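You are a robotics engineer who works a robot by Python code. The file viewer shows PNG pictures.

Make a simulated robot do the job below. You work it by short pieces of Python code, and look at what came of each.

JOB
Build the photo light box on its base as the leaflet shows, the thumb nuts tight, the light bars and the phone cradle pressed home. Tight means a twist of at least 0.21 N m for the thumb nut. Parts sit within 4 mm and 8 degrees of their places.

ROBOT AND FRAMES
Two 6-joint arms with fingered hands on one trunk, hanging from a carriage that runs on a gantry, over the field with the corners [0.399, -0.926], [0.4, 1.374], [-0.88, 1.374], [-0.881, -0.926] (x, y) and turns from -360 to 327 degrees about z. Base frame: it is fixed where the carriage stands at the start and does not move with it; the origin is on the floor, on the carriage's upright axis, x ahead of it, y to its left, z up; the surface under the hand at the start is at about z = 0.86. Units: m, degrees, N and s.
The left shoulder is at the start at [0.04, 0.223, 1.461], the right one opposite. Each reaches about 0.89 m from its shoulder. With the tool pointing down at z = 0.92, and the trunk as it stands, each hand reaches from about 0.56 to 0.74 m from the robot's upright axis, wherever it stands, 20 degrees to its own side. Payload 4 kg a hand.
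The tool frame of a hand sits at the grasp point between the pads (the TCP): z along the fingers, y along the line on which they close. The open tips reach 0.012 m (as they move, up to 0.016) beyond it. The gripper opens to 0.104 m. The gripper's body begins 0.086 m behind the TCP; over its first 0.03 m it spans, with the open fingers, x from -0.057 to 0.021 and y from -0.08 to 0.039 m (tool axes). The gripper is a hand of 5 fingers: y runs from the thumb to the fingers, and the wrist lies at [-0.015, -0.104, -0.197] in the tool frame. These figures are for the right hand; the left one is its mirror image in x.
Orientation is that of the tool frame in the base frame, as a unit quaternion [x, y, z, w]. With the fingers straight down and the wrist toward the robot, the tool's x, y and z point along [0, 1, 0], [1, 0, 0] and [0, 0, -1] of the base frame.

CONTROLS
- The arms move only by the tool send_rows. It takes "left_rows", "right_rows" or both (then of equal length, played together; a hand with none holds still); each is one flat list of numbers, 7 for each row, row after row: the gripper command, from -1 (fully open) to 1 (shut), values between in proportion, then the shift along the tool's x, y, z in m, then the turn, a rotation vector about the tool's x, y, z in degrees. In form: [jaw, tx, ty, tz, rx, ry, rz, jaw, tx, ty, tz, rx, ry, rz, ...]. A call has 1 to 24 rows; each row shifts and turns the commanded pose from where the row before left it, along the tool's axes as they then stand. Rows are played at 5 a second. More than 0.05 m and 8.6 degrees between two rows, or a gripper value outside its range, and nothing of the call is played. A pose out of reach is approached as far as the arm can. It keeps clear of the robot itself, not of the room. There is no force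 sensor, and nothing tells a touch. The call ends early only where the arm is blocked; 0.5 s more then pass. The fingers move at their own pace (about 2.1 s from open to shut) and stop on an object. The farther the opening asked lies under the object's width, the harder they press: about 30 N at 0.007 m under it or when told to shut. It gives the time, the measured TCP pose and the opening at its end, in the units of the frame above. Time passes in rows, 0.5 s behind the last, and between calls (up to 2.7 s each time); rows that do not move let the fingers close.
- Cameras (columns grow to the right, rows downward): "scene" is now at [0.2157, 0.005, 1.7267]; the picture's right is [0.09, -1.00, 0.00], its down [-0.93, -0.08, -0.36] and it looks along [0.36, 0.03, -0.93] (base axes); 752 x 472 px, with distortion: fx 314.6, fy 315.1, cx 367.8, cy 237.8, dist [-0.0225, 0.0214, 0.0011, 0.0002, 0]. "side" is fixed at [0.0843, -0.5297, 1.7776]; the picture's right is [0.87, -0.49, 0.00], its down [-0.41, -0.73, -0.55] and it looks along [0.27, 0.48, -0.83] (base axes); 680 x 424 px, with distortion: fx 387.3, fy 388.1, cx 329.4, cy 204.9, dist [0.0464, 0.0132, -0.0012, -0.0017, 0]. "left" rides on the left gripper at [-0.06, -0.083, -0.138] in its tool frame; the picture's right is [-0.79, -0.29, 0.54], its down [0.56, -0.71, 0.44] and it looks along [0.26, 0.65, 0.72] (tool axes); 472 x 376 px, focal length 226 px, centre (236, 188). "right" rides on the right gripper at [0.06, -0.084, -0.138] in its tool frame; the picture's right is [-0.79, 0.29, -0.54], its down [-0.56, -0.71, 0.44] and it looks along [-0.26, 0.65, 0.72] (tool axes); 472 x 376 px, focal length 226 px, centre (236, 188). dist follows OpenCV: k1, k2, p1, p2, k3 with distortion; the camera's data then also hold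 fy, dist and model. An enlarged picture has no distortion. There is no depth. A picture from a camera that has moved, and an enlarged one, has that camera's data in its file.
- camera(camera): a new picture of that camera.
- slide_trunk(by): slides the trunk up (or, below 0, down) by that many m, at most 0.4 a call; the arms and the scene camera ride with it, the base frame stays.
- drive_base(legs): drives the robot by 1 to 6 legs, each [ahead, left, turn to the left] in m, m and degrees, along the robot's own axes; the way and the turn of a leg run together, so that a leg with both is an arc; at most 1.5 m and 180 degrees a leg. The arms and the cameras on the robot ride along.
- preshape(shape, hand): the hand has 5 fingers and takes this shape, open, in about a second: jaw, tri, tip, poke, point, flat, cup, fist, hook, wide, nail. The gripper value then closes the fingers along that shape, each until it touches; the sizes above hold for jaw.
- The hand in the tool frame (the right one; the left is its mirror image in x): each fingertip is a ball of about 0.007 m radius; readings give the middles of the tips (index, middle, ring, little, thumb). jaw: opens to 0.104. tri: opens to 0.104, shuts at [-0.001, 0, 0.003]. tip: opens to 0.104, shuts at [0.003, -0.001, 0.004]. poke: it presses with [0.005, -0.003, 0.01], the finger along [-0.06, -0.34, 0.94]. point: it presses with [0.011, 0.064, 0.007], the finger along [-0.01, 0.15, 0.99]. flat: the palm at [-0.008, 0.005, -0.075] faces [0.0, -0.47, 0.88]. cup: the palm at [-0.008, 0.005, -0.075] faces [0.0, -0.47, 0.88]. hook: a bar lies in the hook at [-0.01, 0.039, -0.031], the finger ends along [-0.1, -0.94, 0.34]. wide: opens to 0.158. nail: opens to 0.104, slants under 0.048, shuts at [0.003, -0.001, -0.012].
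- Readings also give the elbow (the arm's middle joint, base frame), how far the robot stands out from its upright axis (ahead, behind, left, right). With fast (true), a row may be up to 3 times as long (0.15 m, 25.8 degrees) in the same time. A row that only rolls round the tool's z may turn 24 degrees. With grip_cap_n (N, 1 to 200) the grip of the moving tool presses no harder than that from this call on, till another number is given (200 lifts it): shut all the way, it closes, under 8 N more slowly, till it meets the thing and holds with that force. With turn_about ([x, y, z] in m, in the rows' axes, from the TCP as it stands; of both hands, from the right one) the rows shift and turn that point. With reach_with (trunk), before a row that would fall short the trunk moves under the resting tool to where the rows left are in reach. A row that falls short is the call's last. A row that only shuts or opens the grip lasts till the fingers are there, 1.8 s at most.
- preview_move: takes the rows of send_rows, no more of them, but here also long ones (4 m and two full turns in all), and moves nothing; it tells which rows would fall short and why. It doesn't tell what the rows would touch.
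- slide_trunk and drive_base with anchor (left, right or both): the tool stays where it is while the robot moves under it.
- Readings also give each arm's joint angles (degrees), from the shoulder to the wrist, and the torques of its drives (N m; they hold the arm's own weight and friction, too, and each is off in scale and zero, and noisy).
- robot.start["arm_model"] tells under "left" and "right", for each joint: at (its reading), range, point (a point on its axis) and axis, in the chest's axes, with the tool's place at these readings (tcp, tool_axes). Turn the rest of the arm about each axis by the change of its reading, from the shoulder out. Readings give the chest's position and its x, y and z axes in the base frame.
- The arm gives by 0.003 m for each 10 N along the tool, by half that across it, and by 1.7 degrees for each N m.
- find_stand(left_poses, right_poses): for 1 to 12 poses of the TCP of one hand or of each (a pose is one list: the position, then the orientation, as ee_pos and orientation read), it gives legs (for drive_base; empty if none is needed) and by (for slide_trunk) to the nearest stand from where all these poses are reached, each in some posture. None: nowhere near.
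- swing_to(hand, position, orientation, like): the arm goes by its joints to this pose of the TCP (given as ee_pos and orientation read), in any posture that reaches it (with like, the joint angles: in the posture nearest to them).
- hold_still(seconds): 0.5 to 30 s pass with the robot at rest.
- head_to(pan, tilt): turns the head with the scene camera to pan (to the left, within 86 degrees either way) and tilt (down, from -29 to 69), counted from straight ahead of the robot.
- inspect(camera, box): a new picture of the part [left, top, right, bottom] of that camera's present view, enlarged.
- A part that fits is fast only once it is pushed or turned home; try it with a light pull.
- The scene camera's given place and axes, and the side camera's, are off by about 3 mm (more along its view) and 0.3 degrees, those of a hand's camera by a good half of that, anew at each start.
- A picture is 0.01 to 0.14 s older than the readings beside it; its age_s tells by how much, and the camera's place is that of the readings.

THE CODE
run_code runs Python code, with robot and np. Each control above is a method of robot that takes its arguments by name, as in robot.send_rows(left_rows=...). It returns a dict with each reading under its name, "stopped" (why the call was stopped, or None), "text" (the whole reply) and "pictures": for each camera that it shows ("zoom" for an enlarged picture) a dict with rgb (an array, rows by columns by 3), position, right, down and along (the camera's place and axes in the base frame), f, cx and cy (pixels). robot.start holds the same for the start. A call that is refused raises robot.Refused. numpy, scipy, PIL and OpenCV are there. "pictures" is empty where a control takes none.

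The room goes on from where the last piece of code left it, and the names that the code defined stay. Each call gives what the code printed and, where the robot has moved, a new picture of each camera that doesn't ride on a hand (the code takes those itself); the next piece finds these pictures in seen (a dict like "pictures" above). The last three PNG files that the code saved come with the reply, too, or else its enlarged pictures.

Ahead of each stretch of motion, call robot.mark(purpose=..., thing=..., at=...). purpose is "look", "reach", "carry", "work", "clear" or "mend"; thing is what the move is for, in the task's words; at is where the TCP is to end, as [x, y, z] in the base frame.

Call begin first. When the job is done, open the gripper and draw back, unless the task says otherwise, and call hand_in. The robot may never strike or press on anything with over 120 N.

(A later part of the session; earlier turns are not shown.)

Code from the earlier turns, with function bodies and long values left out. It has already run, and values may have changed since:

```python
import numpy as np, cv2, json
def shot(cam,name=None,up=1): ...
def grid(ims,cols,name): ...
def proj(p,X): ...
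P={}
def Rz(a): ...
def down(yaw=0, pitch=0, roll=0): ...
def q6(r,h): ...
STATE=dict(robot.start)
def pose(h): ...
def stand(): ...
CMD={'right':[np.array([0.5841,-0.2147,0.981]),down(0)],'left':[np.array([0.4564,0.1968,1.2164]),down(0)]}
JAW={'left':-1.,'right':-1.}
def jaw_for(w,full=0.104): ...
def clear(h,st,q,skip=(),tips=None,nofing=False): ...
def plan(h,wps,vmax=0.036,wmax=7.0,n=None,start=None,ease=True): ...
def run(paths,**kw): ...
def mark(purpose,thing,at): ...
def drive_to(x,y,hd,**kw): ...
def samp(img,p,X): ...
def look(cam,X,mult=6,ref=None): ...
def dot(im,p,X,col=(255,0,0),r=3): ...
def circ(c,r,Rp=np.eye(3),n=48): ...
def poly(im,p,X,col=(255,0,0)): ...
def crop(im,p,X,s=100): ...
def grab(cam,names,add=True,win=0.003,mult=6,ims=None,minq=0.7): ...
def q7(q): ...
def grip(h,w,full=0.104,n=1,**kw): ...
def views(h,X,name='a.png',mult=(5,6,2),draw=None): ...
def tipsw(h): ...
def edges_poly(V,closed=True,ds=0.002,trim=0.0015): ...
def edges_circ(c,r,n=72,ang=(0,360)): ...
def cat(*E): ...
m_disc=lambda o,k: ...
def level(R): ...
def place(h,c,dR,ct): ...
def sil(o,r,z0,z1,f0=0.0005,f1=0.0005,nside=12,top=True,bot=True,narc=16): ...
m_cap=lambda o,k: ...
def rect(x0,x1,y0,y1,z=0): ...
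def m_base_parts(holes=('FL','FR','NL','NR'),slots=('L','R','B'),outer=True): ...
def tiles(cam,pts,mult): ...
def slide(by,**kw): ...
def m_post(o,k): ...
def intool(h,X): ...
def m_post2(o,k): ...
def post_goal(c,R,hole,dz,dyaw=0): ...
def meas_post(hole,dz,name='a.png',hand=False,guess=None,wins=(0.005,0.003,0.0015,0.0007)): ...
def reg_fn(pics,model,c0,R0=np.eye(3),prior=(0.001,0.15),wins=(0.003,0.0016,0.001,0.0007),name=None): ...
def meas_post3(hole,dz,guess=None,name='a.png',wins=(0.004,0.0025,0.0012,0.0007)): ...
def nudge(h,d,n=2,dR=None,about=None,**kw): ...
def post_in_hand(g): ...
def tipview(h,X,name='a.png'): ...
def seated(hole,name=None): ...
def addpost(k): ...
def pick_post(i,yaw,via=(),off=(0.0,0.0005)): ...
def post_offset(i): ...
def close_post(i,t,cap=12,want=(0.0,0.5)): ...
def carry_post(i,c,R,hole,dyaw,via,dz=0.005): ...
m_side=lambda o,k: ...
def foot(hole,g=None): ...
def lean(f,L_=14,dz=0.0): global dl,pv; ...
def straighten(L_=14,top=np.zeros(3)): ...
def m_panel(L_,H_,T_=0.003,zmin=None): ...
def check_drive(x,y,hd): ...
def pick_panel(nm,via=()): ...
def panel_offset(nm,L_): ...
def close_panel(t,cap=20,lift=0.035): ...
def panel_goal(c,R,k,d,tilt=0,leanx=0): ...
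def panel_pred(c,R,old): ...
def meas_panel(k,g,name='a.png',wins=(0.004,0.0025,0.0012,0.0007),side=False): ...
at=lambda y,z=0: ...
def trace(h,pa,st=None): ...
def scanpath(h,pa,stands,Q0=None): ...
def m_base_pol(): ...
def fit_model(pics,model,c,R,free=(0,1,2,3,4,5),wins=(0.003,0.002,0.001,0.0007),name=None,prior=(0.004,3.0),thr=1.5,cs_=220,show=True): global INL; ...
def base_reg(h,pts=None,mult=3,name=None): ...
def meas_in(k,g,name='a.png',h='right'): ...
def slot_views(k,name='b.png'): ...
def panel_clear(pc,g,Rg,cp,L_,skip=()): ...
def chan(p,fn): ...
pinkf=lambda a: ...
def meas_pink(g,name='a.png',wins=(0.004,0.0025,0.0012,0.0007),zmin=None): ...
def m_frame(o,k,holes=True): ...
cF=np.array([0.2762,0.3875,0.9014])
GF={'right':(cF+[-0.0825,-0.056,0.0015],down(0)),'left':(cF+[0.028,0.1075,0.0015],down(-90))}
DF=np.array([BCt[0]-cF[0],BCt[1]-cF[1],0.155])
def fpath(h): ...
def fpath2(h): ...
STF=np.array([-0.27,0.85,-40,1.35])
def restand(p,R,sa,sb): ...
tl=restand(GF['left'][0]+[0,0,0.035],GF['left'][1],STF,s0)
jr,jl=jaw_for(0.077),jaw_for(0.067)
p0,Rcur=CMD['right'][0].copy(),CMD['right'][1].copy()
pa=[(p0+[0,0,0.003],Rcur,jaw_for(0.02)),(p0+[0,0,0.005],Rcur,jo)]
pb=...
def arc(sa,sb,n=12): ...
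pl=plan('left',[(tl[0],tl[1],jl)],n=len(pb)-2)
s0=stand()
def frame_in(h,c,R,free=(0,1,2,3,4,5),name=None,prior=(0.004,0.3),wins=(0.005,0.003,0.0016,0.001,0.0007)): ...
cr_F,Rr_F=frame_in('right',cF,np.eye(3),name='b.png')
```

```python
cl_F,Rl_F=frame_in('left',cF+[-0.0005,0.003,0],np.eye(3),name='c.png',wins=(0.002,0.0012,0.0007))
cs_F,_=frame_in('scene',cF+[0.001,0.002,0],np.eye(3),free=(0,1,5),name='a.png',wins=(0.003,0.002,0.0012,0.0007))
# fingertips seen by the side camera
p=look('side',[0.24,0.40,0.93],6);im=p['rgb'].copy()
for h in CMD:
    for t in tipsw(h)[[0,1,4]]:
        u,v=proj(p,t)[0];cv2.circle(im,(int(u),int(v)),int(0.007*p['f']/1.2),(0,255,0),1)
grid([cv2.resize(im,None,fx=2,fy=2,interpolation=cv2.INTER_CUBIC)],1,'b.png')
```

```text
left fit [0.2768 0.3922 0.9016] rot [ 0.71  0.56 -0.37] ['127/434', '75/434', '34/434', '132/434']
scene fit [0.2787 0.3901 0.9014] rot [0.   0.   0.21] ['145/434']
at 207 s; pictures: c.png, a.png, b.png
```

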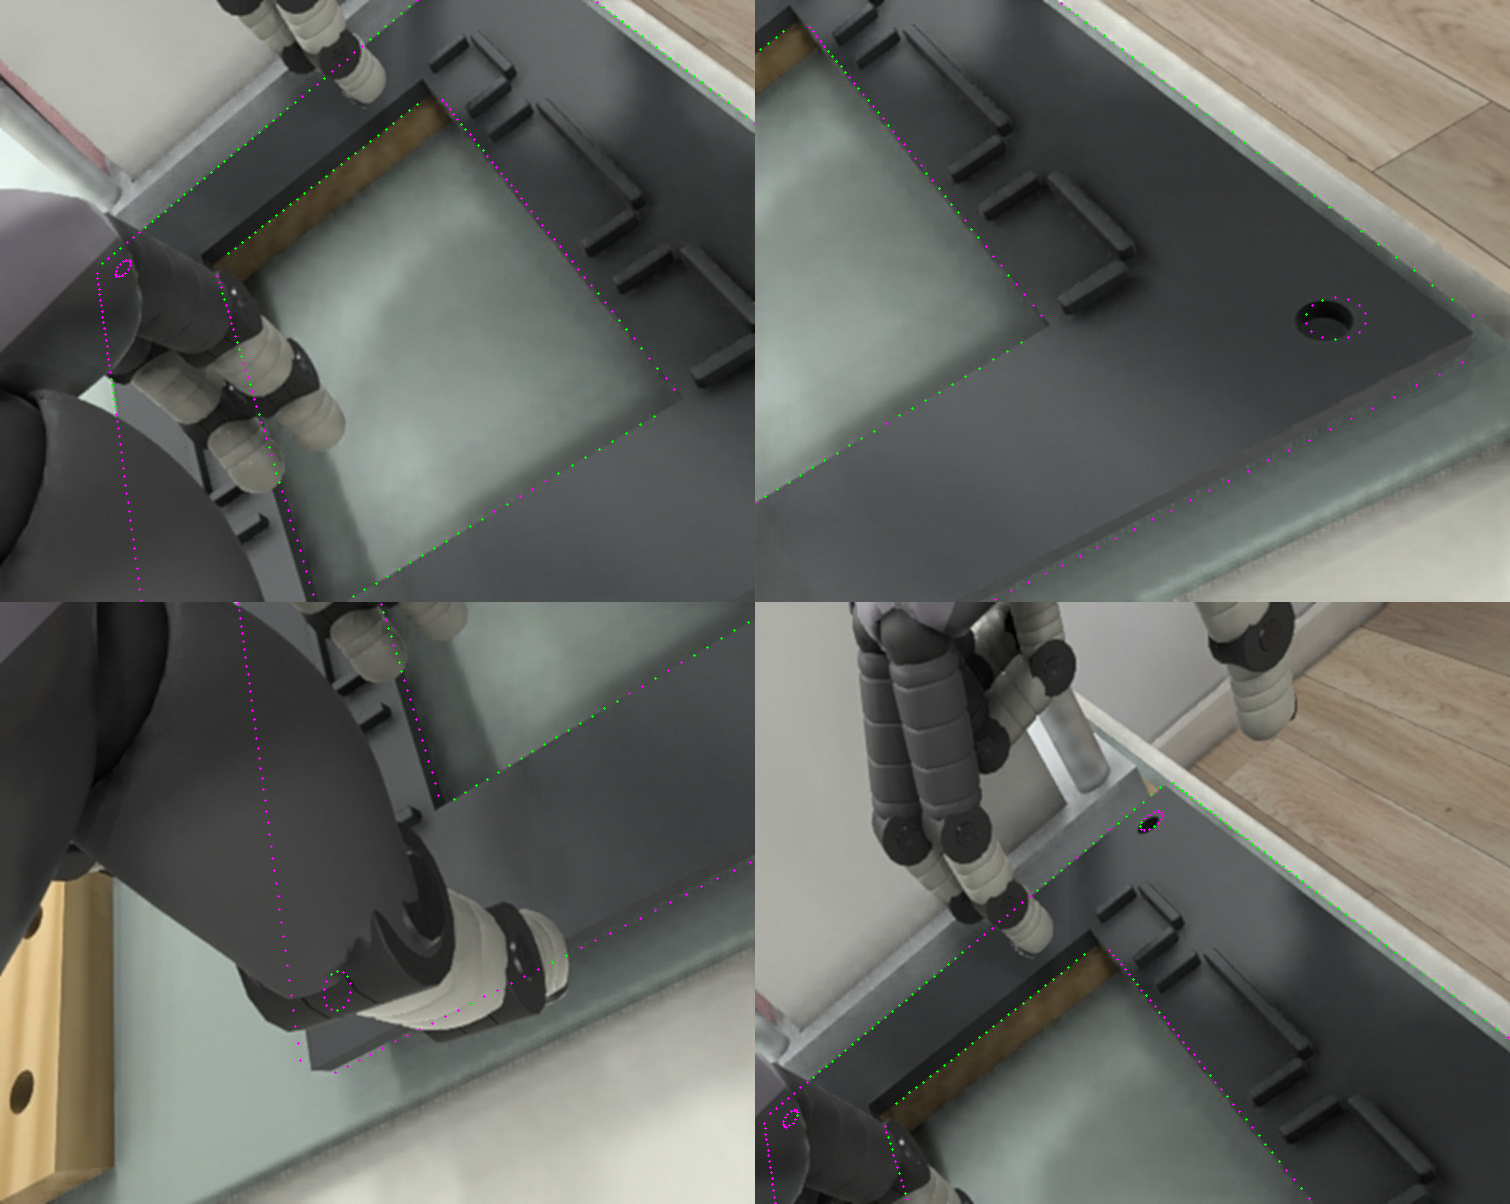

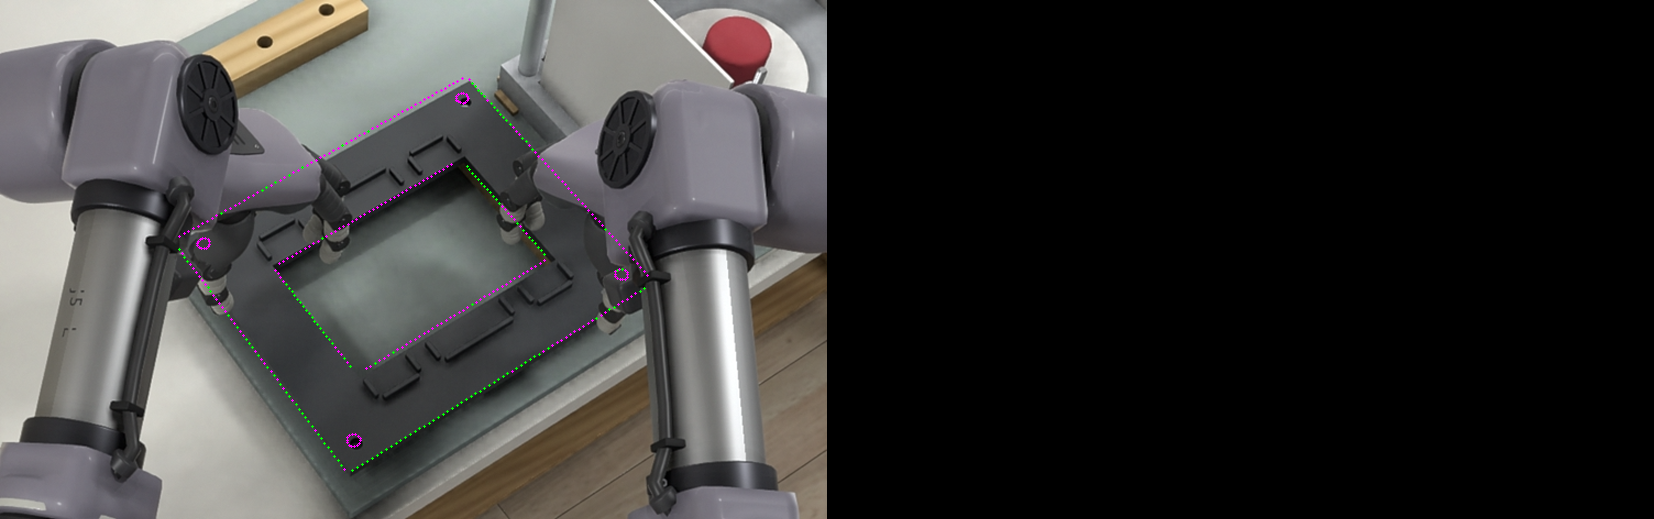

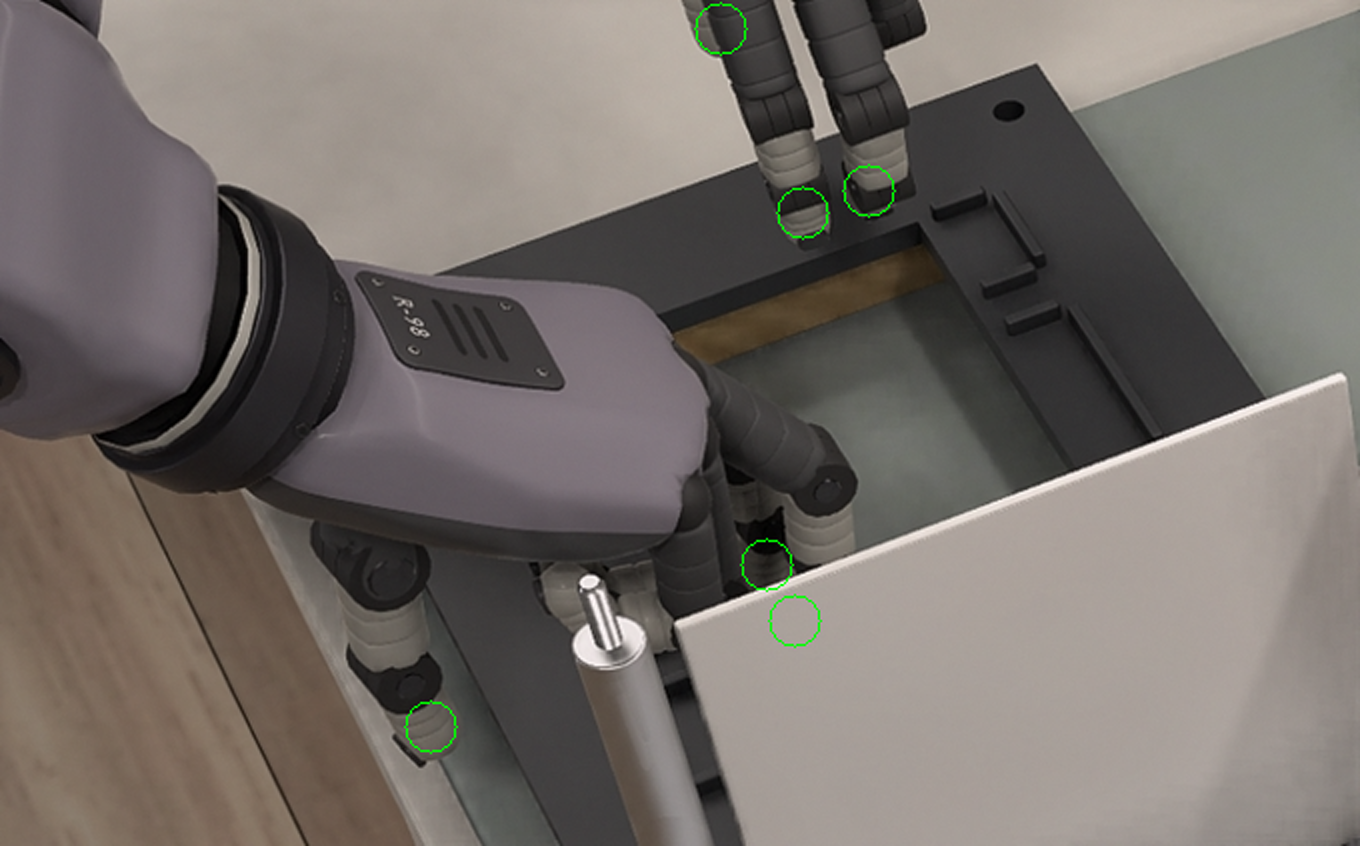

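```python
gr=np.array([0.1942,0.3308,0.9003]);gl=np.array([0.3035,0.4940,0.8985])
pr=plan('right',[(gr+[0,0,0.018],down(0)),(gr,down(0))],n=5);pl=plan('left',[(gl+[0,0,0.018],down(-90)),(gl,down(-90))],n=5)
run({'right':pr,'left':pl})
for h in CMD:print(h,((tipsw(h)[[0,1,4]]-cF)*1000).round(1))
ims=[cv2.resize(look(h,pose(h)[0],2)['rgb'],None,fx=1.6,fy=1.6,interpolation=cv2.INTER_CUBIC) for h in('left','right')]+[look('scene',cF,5)['rgb'],look('side',cF,6)['rgb']]
grid(ims,2,'a.png')
```

```text
right tcp [0.1934 0.332  0.8987] err mm [-0.8  1.2 -1.6] deg [-0.24 -0.08  0.  ] open 0.0781 q [ 43.6 -11.2  49.3  12.8 -62.2 -36.6] t 208.2
left tcp [0.305  0.4936 0.9002] err mm [ 1.5 -0.4  1.7] deg [-0.34 -0.   -0.11] open 0.066 q [ 43.2  -8.7  51.8  21.1 -69.7 -49.3] t 208.2
right [[ -36.9  -45.5   -6.6]
 [ -37.9  -65.4   -7.6]
 [-129.2  -55.9   -5.6]]
left [[ 19.9  66.4  -4.4]
 [ 38.8  66.7  -5.1]
 [ 29.1 146.7  -4.2]]
at 208 s; pictures: scene, side, a.png
```

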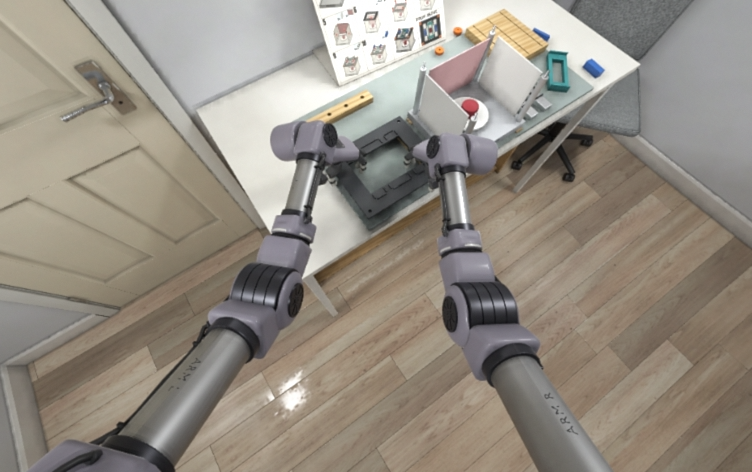

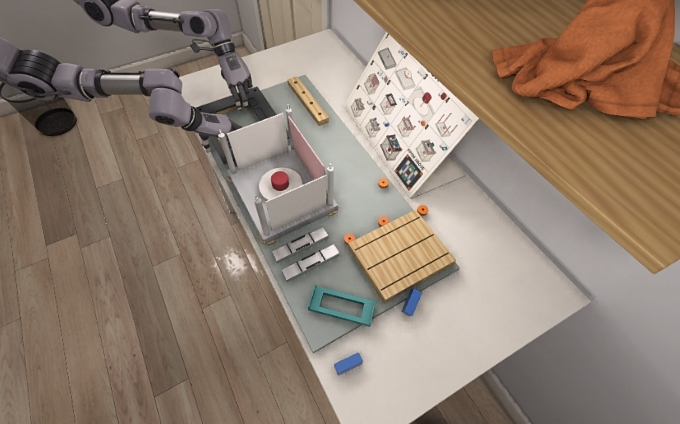

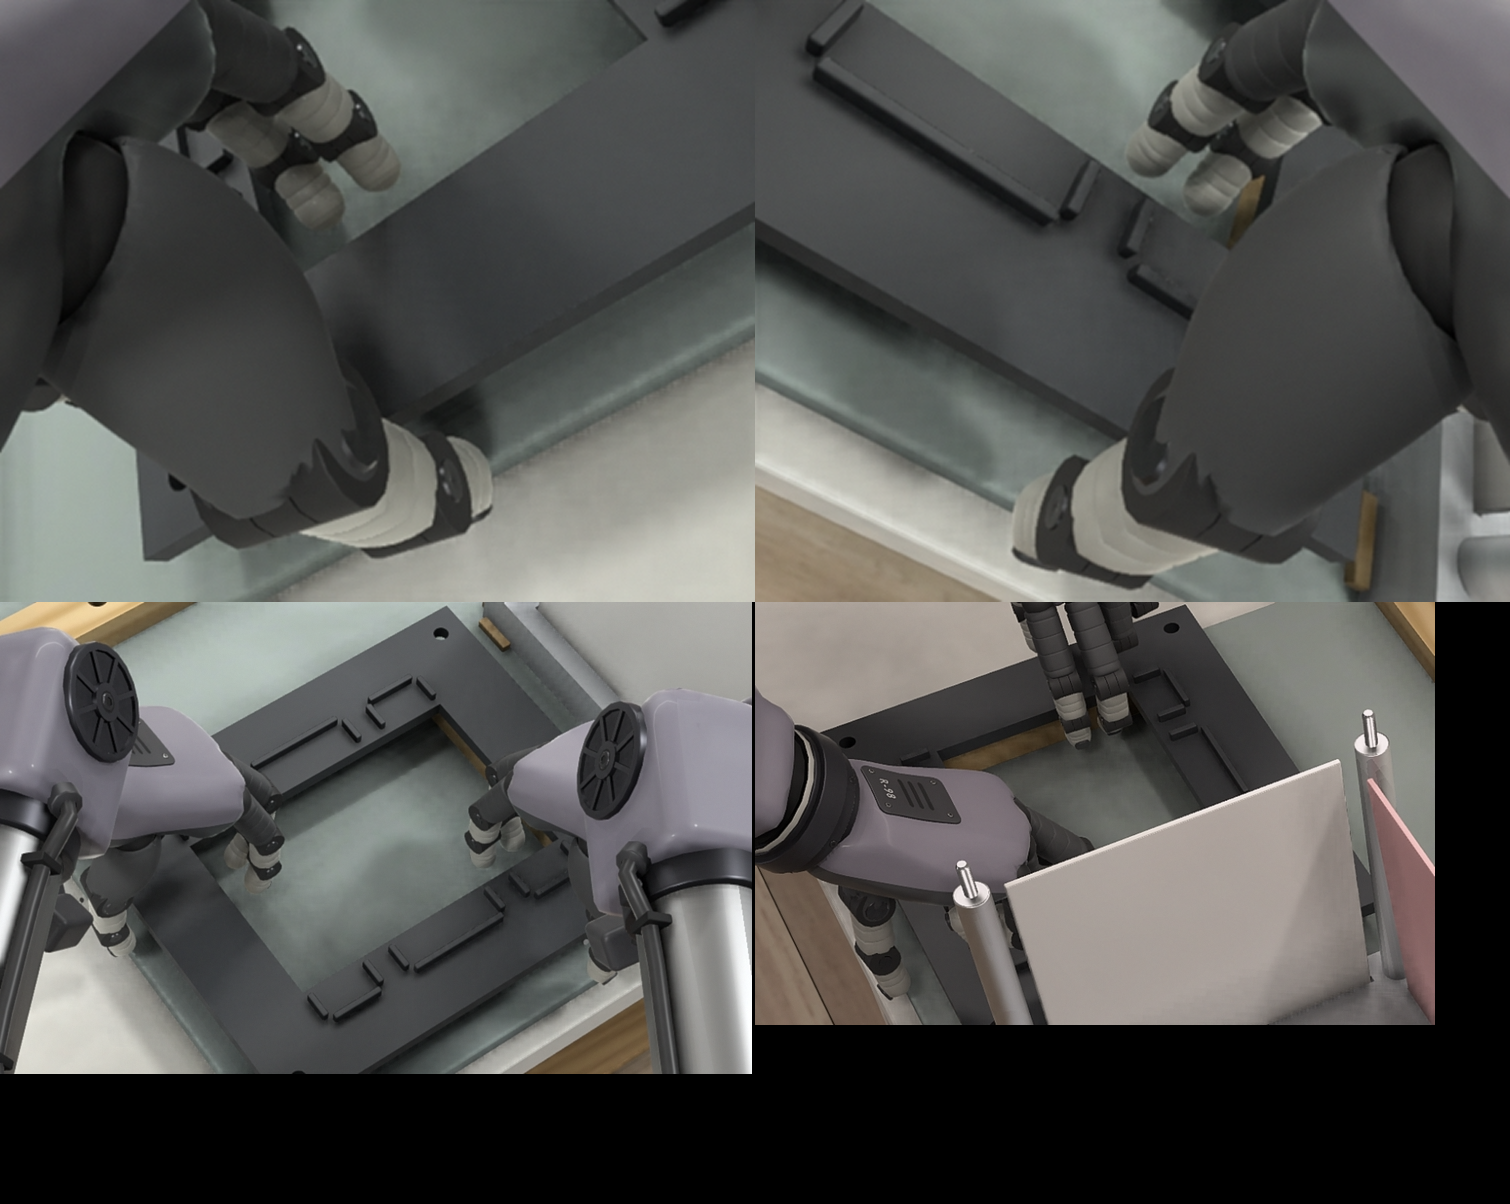

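```python
pr_=gr+[0.0005,0,0.0009];pl_=gl+[0,0.0005,-0.0008]
run({'right':[(pr_,down(0),jaw_for(0.066)),(pr_,down(0),jaw_for(0.058)),(pr_,down(0),1.0),(pr_,down(0),1.0)],'left':[(pl_,down(-90),jaw_for(0.056)),(pl_,down(-90),jaw_for(0.048)),(pl_,down(-90),1.0),(pl_,down(-90),1.0)]},grip_cap_n=24)
for h in CMD:print(h,((tipsw(h)[[0,1,4]]-cF)*1000).round(1),STATE[h+'_fingertips'])
ims=[cv2.resize(look(h,pose(h)[0],2)['rgb'],None,fx=1.6,fy=1.6,interpolation=cv2.INTER_CUBIC) for h in('left','right')]+[look('scene',cF,5)['rgb'],look('side',cF,6)['rgb']]
grid(ims,2,'a.png')
c,R=frame_in('right',cr_F,Rr_F,wins=(0.002,0.0012,0.0007),prior=(0.004,2))
```

```text
right tcp [0.1942 0.3318 0.9003] err mm [-0.5  1.  -0.9] deg [-0.24 -0.08  0.  ] open 0.0458 q [ 43.6 -11.2  49.5  12.7 -62.4 -36.5] t 210.4
left tcp [0.3054 0.4939 0.898 ] err mm [ 1.9 -0.6  0.3] deg [-0.34 -0.   -0.11] open 0.0385 q [ 43.2  -8.7  51.6  21.2 -69.5 -49.4] t 210.4
right [[ -48.9  -46.6   -5.7]
 [ -49.7  -64.8   -5.8]
 [-112.7  -55.4   -4.8]] [[0.0091, 0.0331, 0.0046], [-0.0091, 0.0323, 0.0048], [-0.0258, -0.0069, -0.0619], [-0.0419, -0.01, -0.0669], [0.0003, -0.0307, 0.0037]]
left [[ 21.6  78.9  -7.2]
 [ 39.6  79.8  -6.3]
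 [ 29.3 133.3  -6. ]] [[-0.0075, 0.0275, 0.004], [0.0105, 0.0266, 0.0031], [0.0265, -0.0059, -0.0657], [0.0416, -0.009, -0.0687], [0.0, -0.0269, 0.0024]]
right fit [0.2764 0.3876 0.8996] rot [-0.04 -0.64 -0.23] ['128/434', '103/434', '142/434', '26/434', '86/434']
at 210 s; pictures: scene, side, a.png
```

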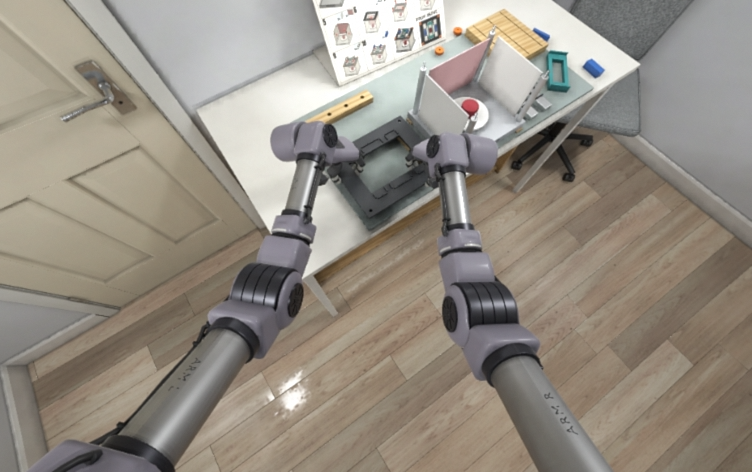

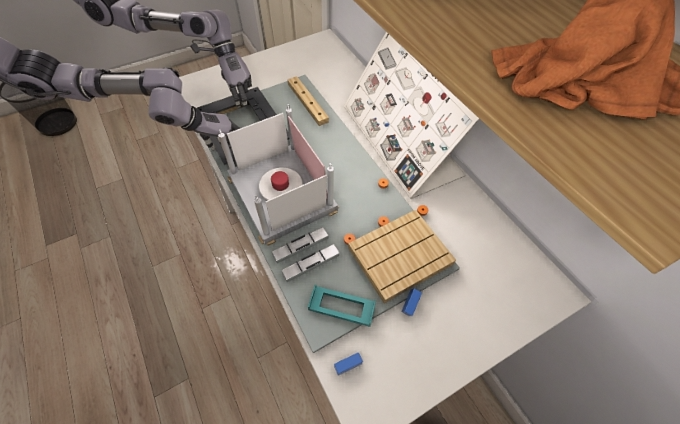

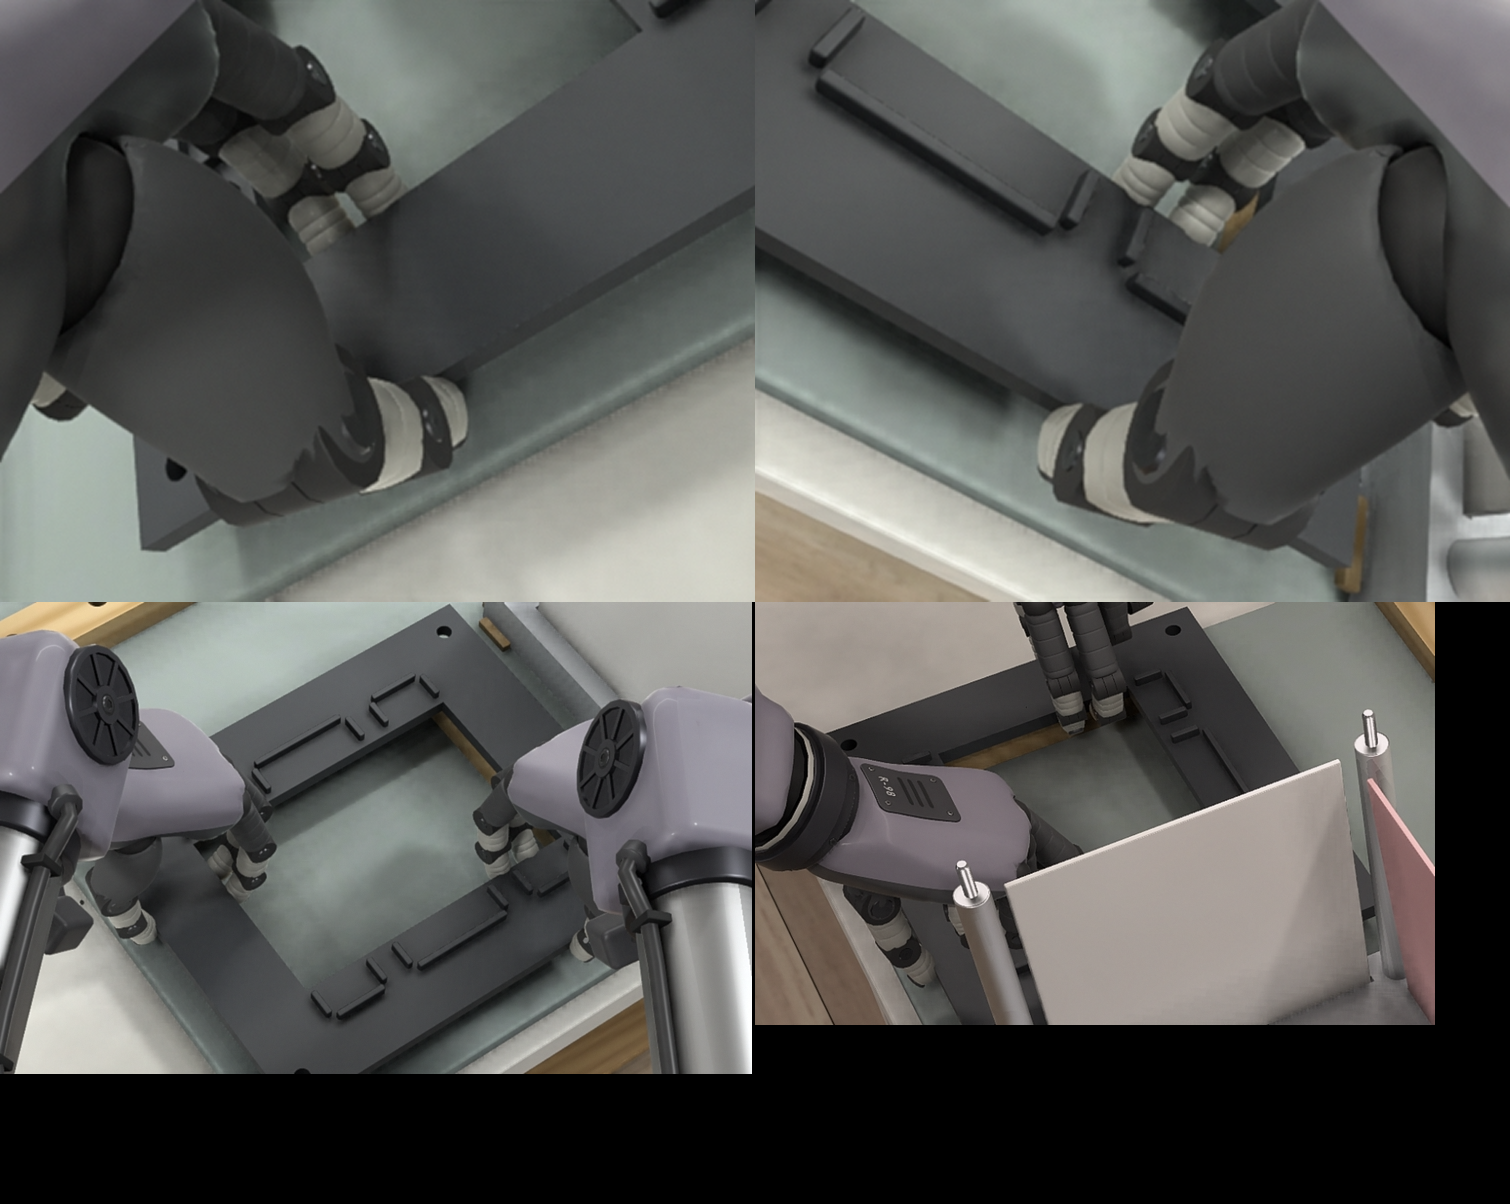

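```python
mark('carry','top frame',GF['right'][0]+DF)
tq0={h:np.array(STATE[h+'_joint_torques']) if h+'_joint_torques' in STATE else None for h in CMD}
print([k for k in STATE.keys()])
slide(0.025)
c1,R1=frame_in('right',c+[0,0,0.025],R,wins=(0.005,0.003,0.002,0.0012,0.0007),prior=(0.004,2),name='a.png')
for h in CMD:print(h,STATE[h+'_fingertips'])
```

```text
['stopped', 'text', 'clock', 'left_ee_pos', 'left_orientation', 'left_opening', 'left_shape', 'left_fingertips', 'left_joint angles', 'left_joint torques', 'left_elbow', 'right_ee_pos', 'right_orientation', 'right_opening', 'right_shape', 'right_fingertips', 'right_joint angles', 'right_joint torques', 'right_elbow', 'trunk travel left (down, up)', 'robot x, y, heading', 'stands out', 'chest position', 'chest axes', 'head pan, tilt', 'pictures', 'arm_model', "right joints allow a turn about the tool's z of", "left joints allow a turn about the tool's z of", 'cut short']
right tcp [0.1932 0.3331 0.9225] err mm [-1.5  2.3 -3.7] deg [-0.32  0.16  0.08] open 0.0454 q [ 43.4 -11.3  50.3  12.5 -63.1 -36.2] t 211.3
left tcp [0.3041 0.4956 0.9231] err mm [0.6 1.1 0.4] deg [-0.    0.11 -0.23] open 0.0381 q [ 43.1  -8.7  52.4  20.9 -70.2 -49.1] t 211.3
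stand [ -0.2769   0.8361 -39.1394   1.3751] [-0.629, 0.171]
right fit [0.2743 0.3874 0.9247] rot [0.35 0.61 0.04] ['129/434', '109/434', '148/434', '43/434', '81/434']
right [[0.0091, 0.0331, 0.0046], [-0.0091, 0.0323, 0.0048], [-0.0273, -0.0038, -0.0652], [-0.0437, -0.0072, -0.0695], [-0.0011, -0.0314, 0.0024]]
left [[-0.0075, 0.0275, 0.004], [0.0101, 0.0269, 0.0034], [0.027, -0.0046, -0.0656], [0.0426, -0.0081, -0.0695], [0.0, -0.0269, 0.0024]]
at 211 s; pictures: scene, side, a.png
```

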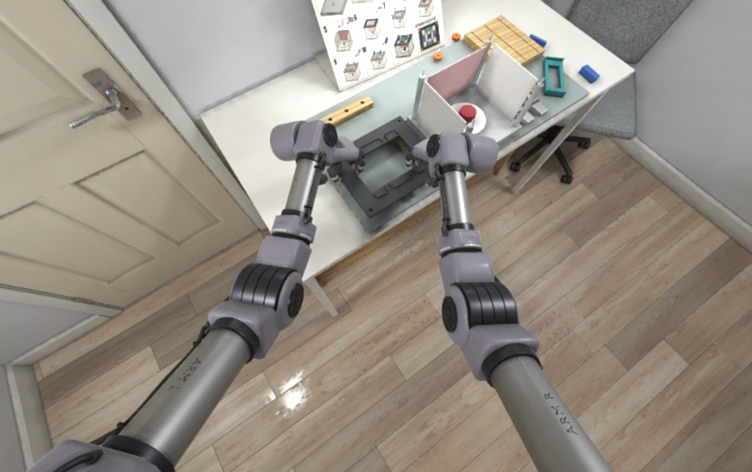

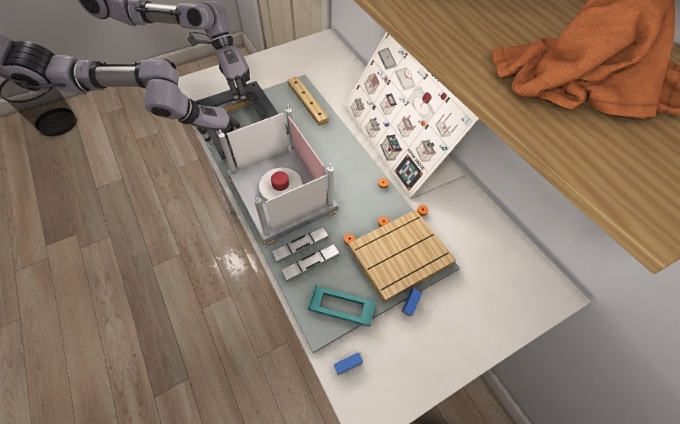

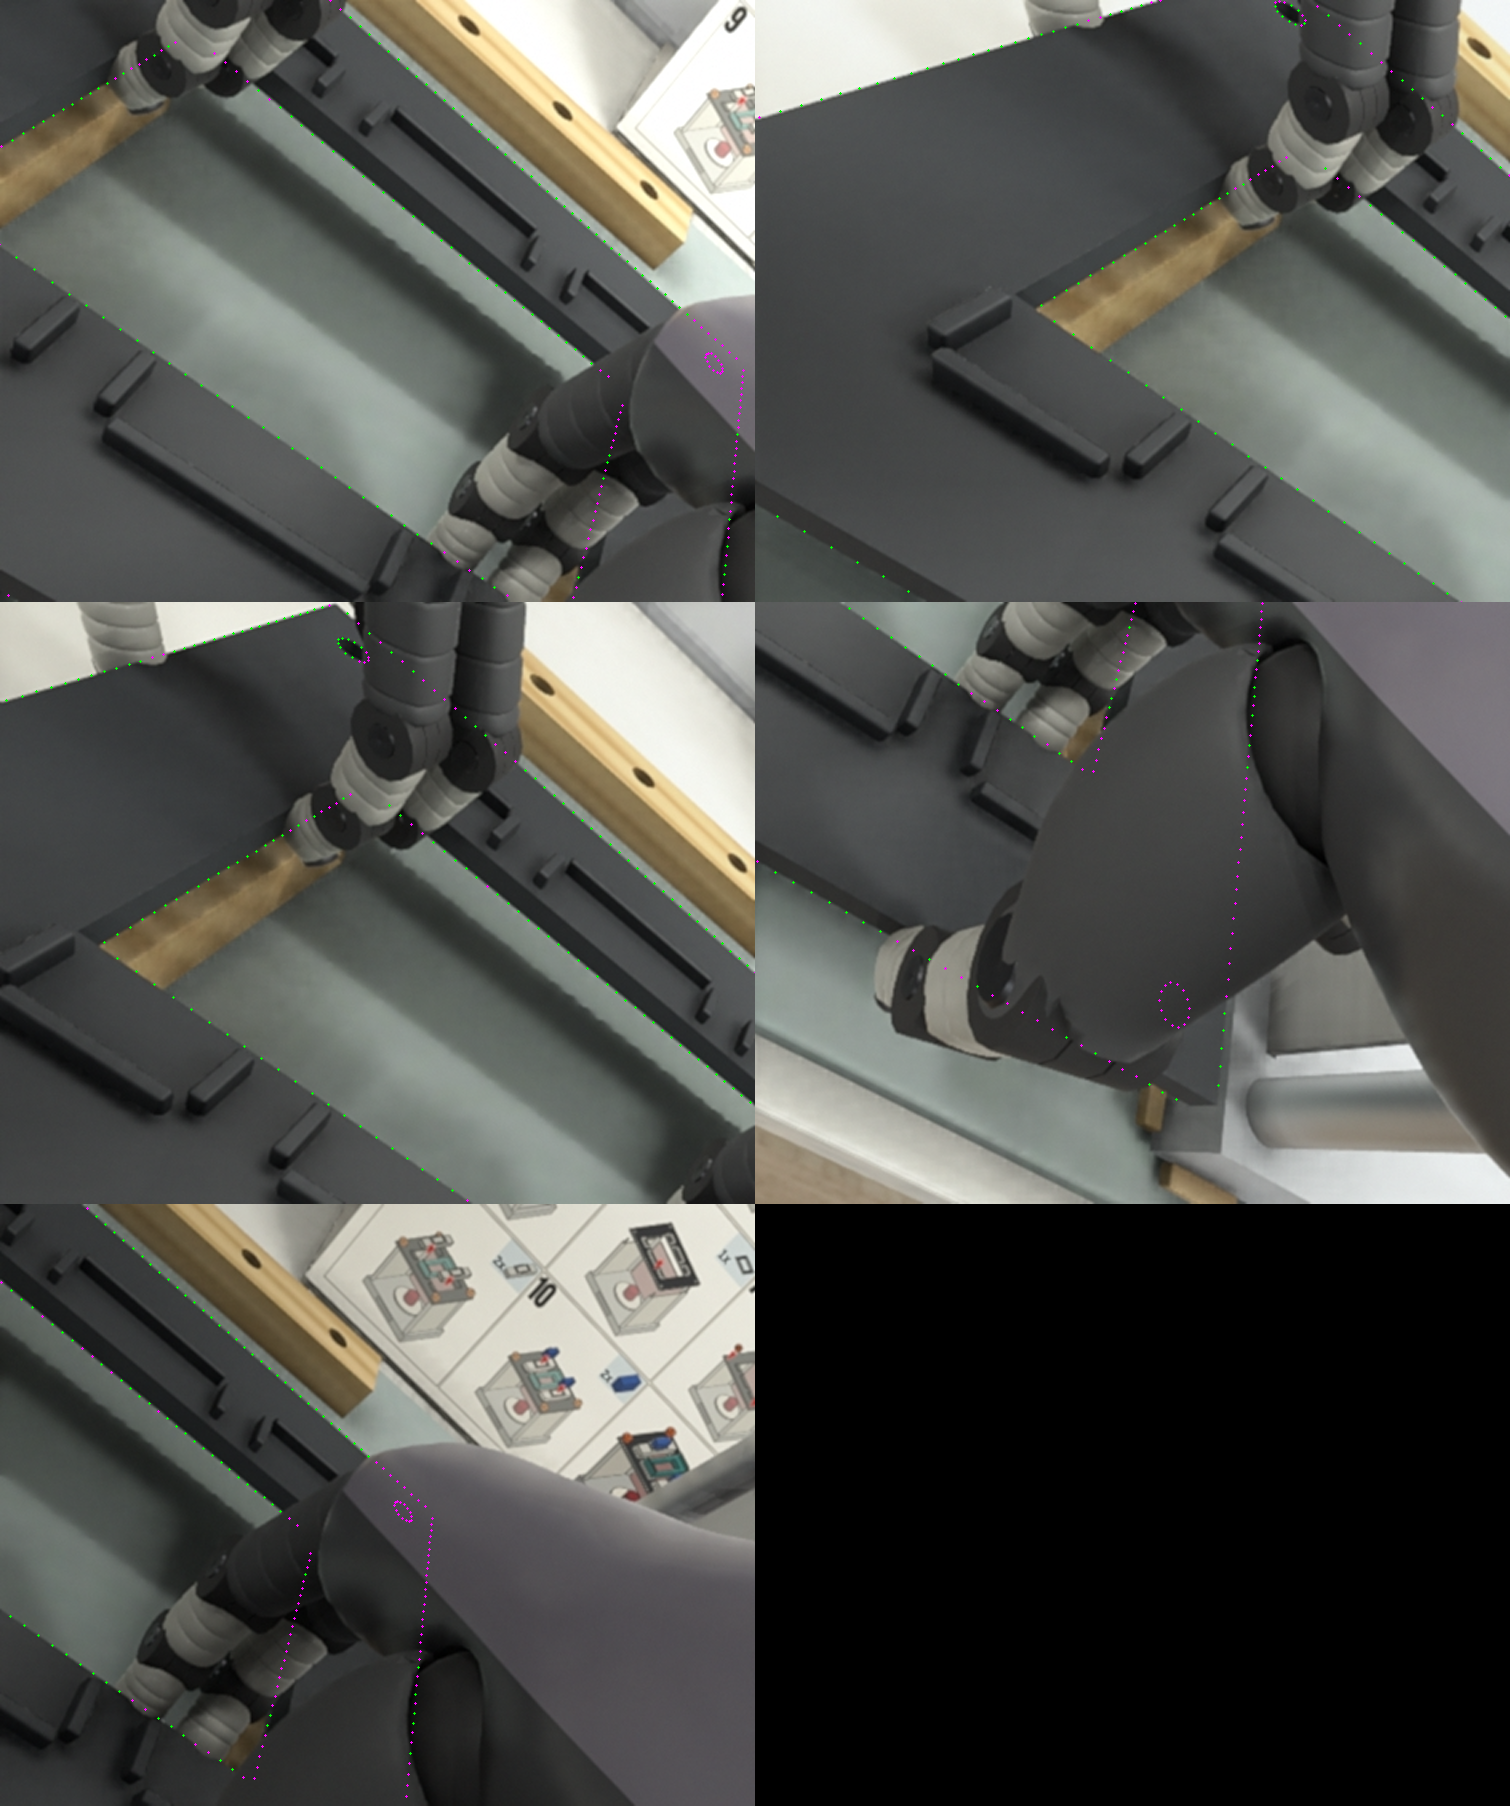

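```python
slide(0.167)
c2,R2=frame_in('side',c1+[0.0015,0,0.168],R1,wins=(0.005,0.003,0.002,0.0012,0.0007),prior=(0.002,1),name='a.png')
c3,R3=frame_in('right',c1+[0,0,0.167],R1,wins=(0.004,0.003,0.002,0.0012,0.0007),prior=(0.004,2))
for h in CMD:print(h,STATE[h+'_fingertips'],tipsw(h)[[0,1,4]])
s0=stand();check_drive(s0[0],s0[1]-0.289,s0[2])
```

```text
right tcp [0.1928 0.3332 1.0906] err mm [-1.9  2.4 -2.6] deg [-0.24  0.08  0.16] open 0.0446 q [ 43.4 -11.3  50.7  12.5 -63.5 -36.3] t 213.9
left tcp [0.3042 0.4958 1.0889] err mm [ 0.7  1.3 -0.8] deg [-0.11 -0.   -0.23] open 0.0381 q [ 43.   -8.8  52.8  20.9 -70.5 -49. ] t 213.9
stand [ -0.2759   0.8348 -39.1394   1.5416] [-0.796, 0.004]
side fit [0.2757 0.3891 1.0895] rot [ 0.46  0.66 -0.13] ['316/434']
right fit [0.275  0.3862 1.0932] rot [ 0.2   0.44 -0.39] ['114/434', '108/434', '133/434', '46/434', '75/434']
right [[0.0091, 0.0331, 0.0046], [-0.0091, 0.0323, 0.0048], [-0.0273, -0.0038, -0.0652], [-0.0437, -0.0072, -0.0695], [0.0, -0.0316, 0.0029]] [[0.2259 0.3424 1.0859]
 [0.2251 0.3242 1.0858]
 [0.1612 0.3331 1.0877]]
left [[-0.0075, 0.0275, 0.004], [0.0101, 0.0269, 0.0034], [0.027, -0.0046, -0.0656], [0.0429, -0.0068, -0.07], [0.0, -0.0269, 0.0024]] [[0.2966 0.4683 1.085 ]
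 [0.3142 0.4689 1.0856]
 [0.3043 0.5227 1.0864]]
right (0.016, 'postNL', 'f4')
left (0.033, 'w1', 'f0')
at 214 s; pictures: scene, side, a.png
```

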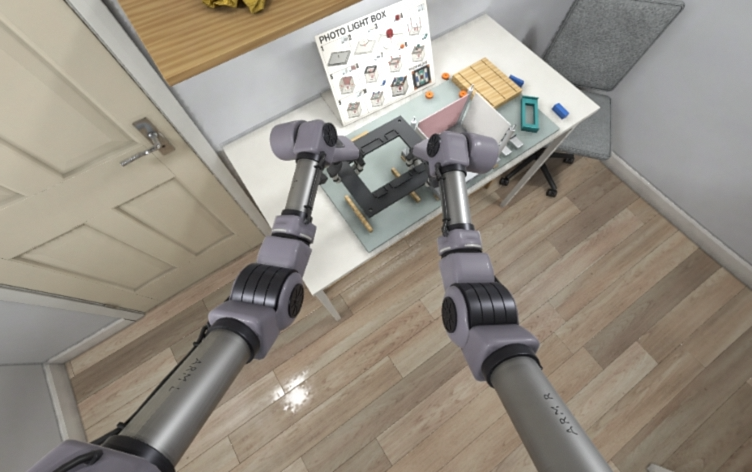

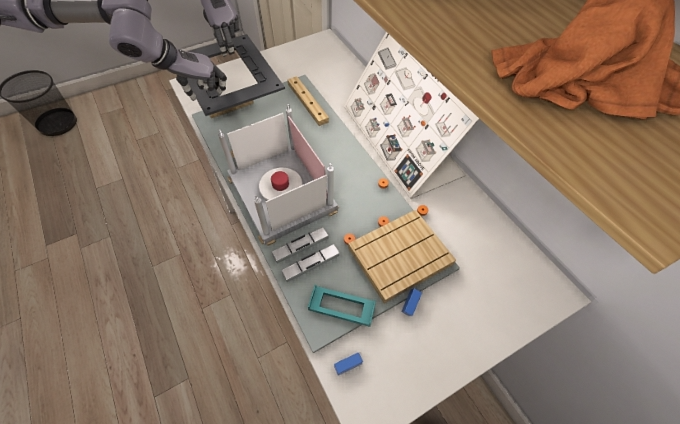

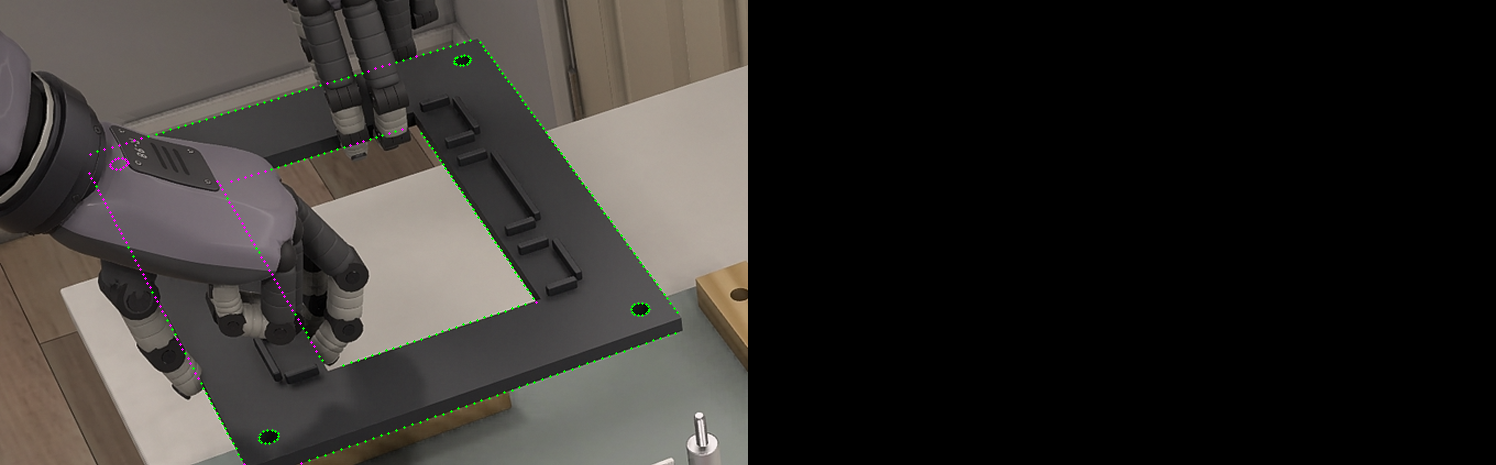

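```python
s0=stand()
drive_to(s0[0]+0.0005,s0[1]-0.2895,s0[2])
d=stand()-s0;print(d)
c2,R2=frame_in('side',c2+[d[0],d[1],0],Rz(d[2])@R2,wins=(0.005,0.003,0.002,0.0012,0.0007),prior=(0.002,1),name='a.png')
ims=[look('scene',c2,5)['rgb'],look('side',c2,4)['rgb']]+[cv2.resize(shot(h)['rgb'],None,fx=1.6,fy=1.6,interpolation=cv2.INTER_CUBIC) for h in('left','right')]
grid(ims,2,'b.png')
```

```text
stand [ -0.2746   0.5452 -38.8951   1.5415] [-0.2732, 0.5445, -39.0]
right tcp [0.197  0.0458 1.0922] err mm [-1.1  2.6 -0.9] deg [-0.16 -0.    0.24] open 0.0446 q [ 43.5 -11.3  50.5  12.6 -63.4 -36.3] t 216.1
left tcp [0.308  0.2076 1.0899] err mm [1.8 0.2 0.3] deg [-0.11  0.11 -0.24] open 0.0379 q [ 43.1  -8.7  52.6  21.  -70.5 -49.2] t 216.1
[ 0.0013 -0.2896  0.2443 -0.0001]
side fit [0.28   0.1015 1.0901] rot [0.46 0.65 0.23] ['255/434']
at 216 s; pictures: scene, side, a.png, b.png
```

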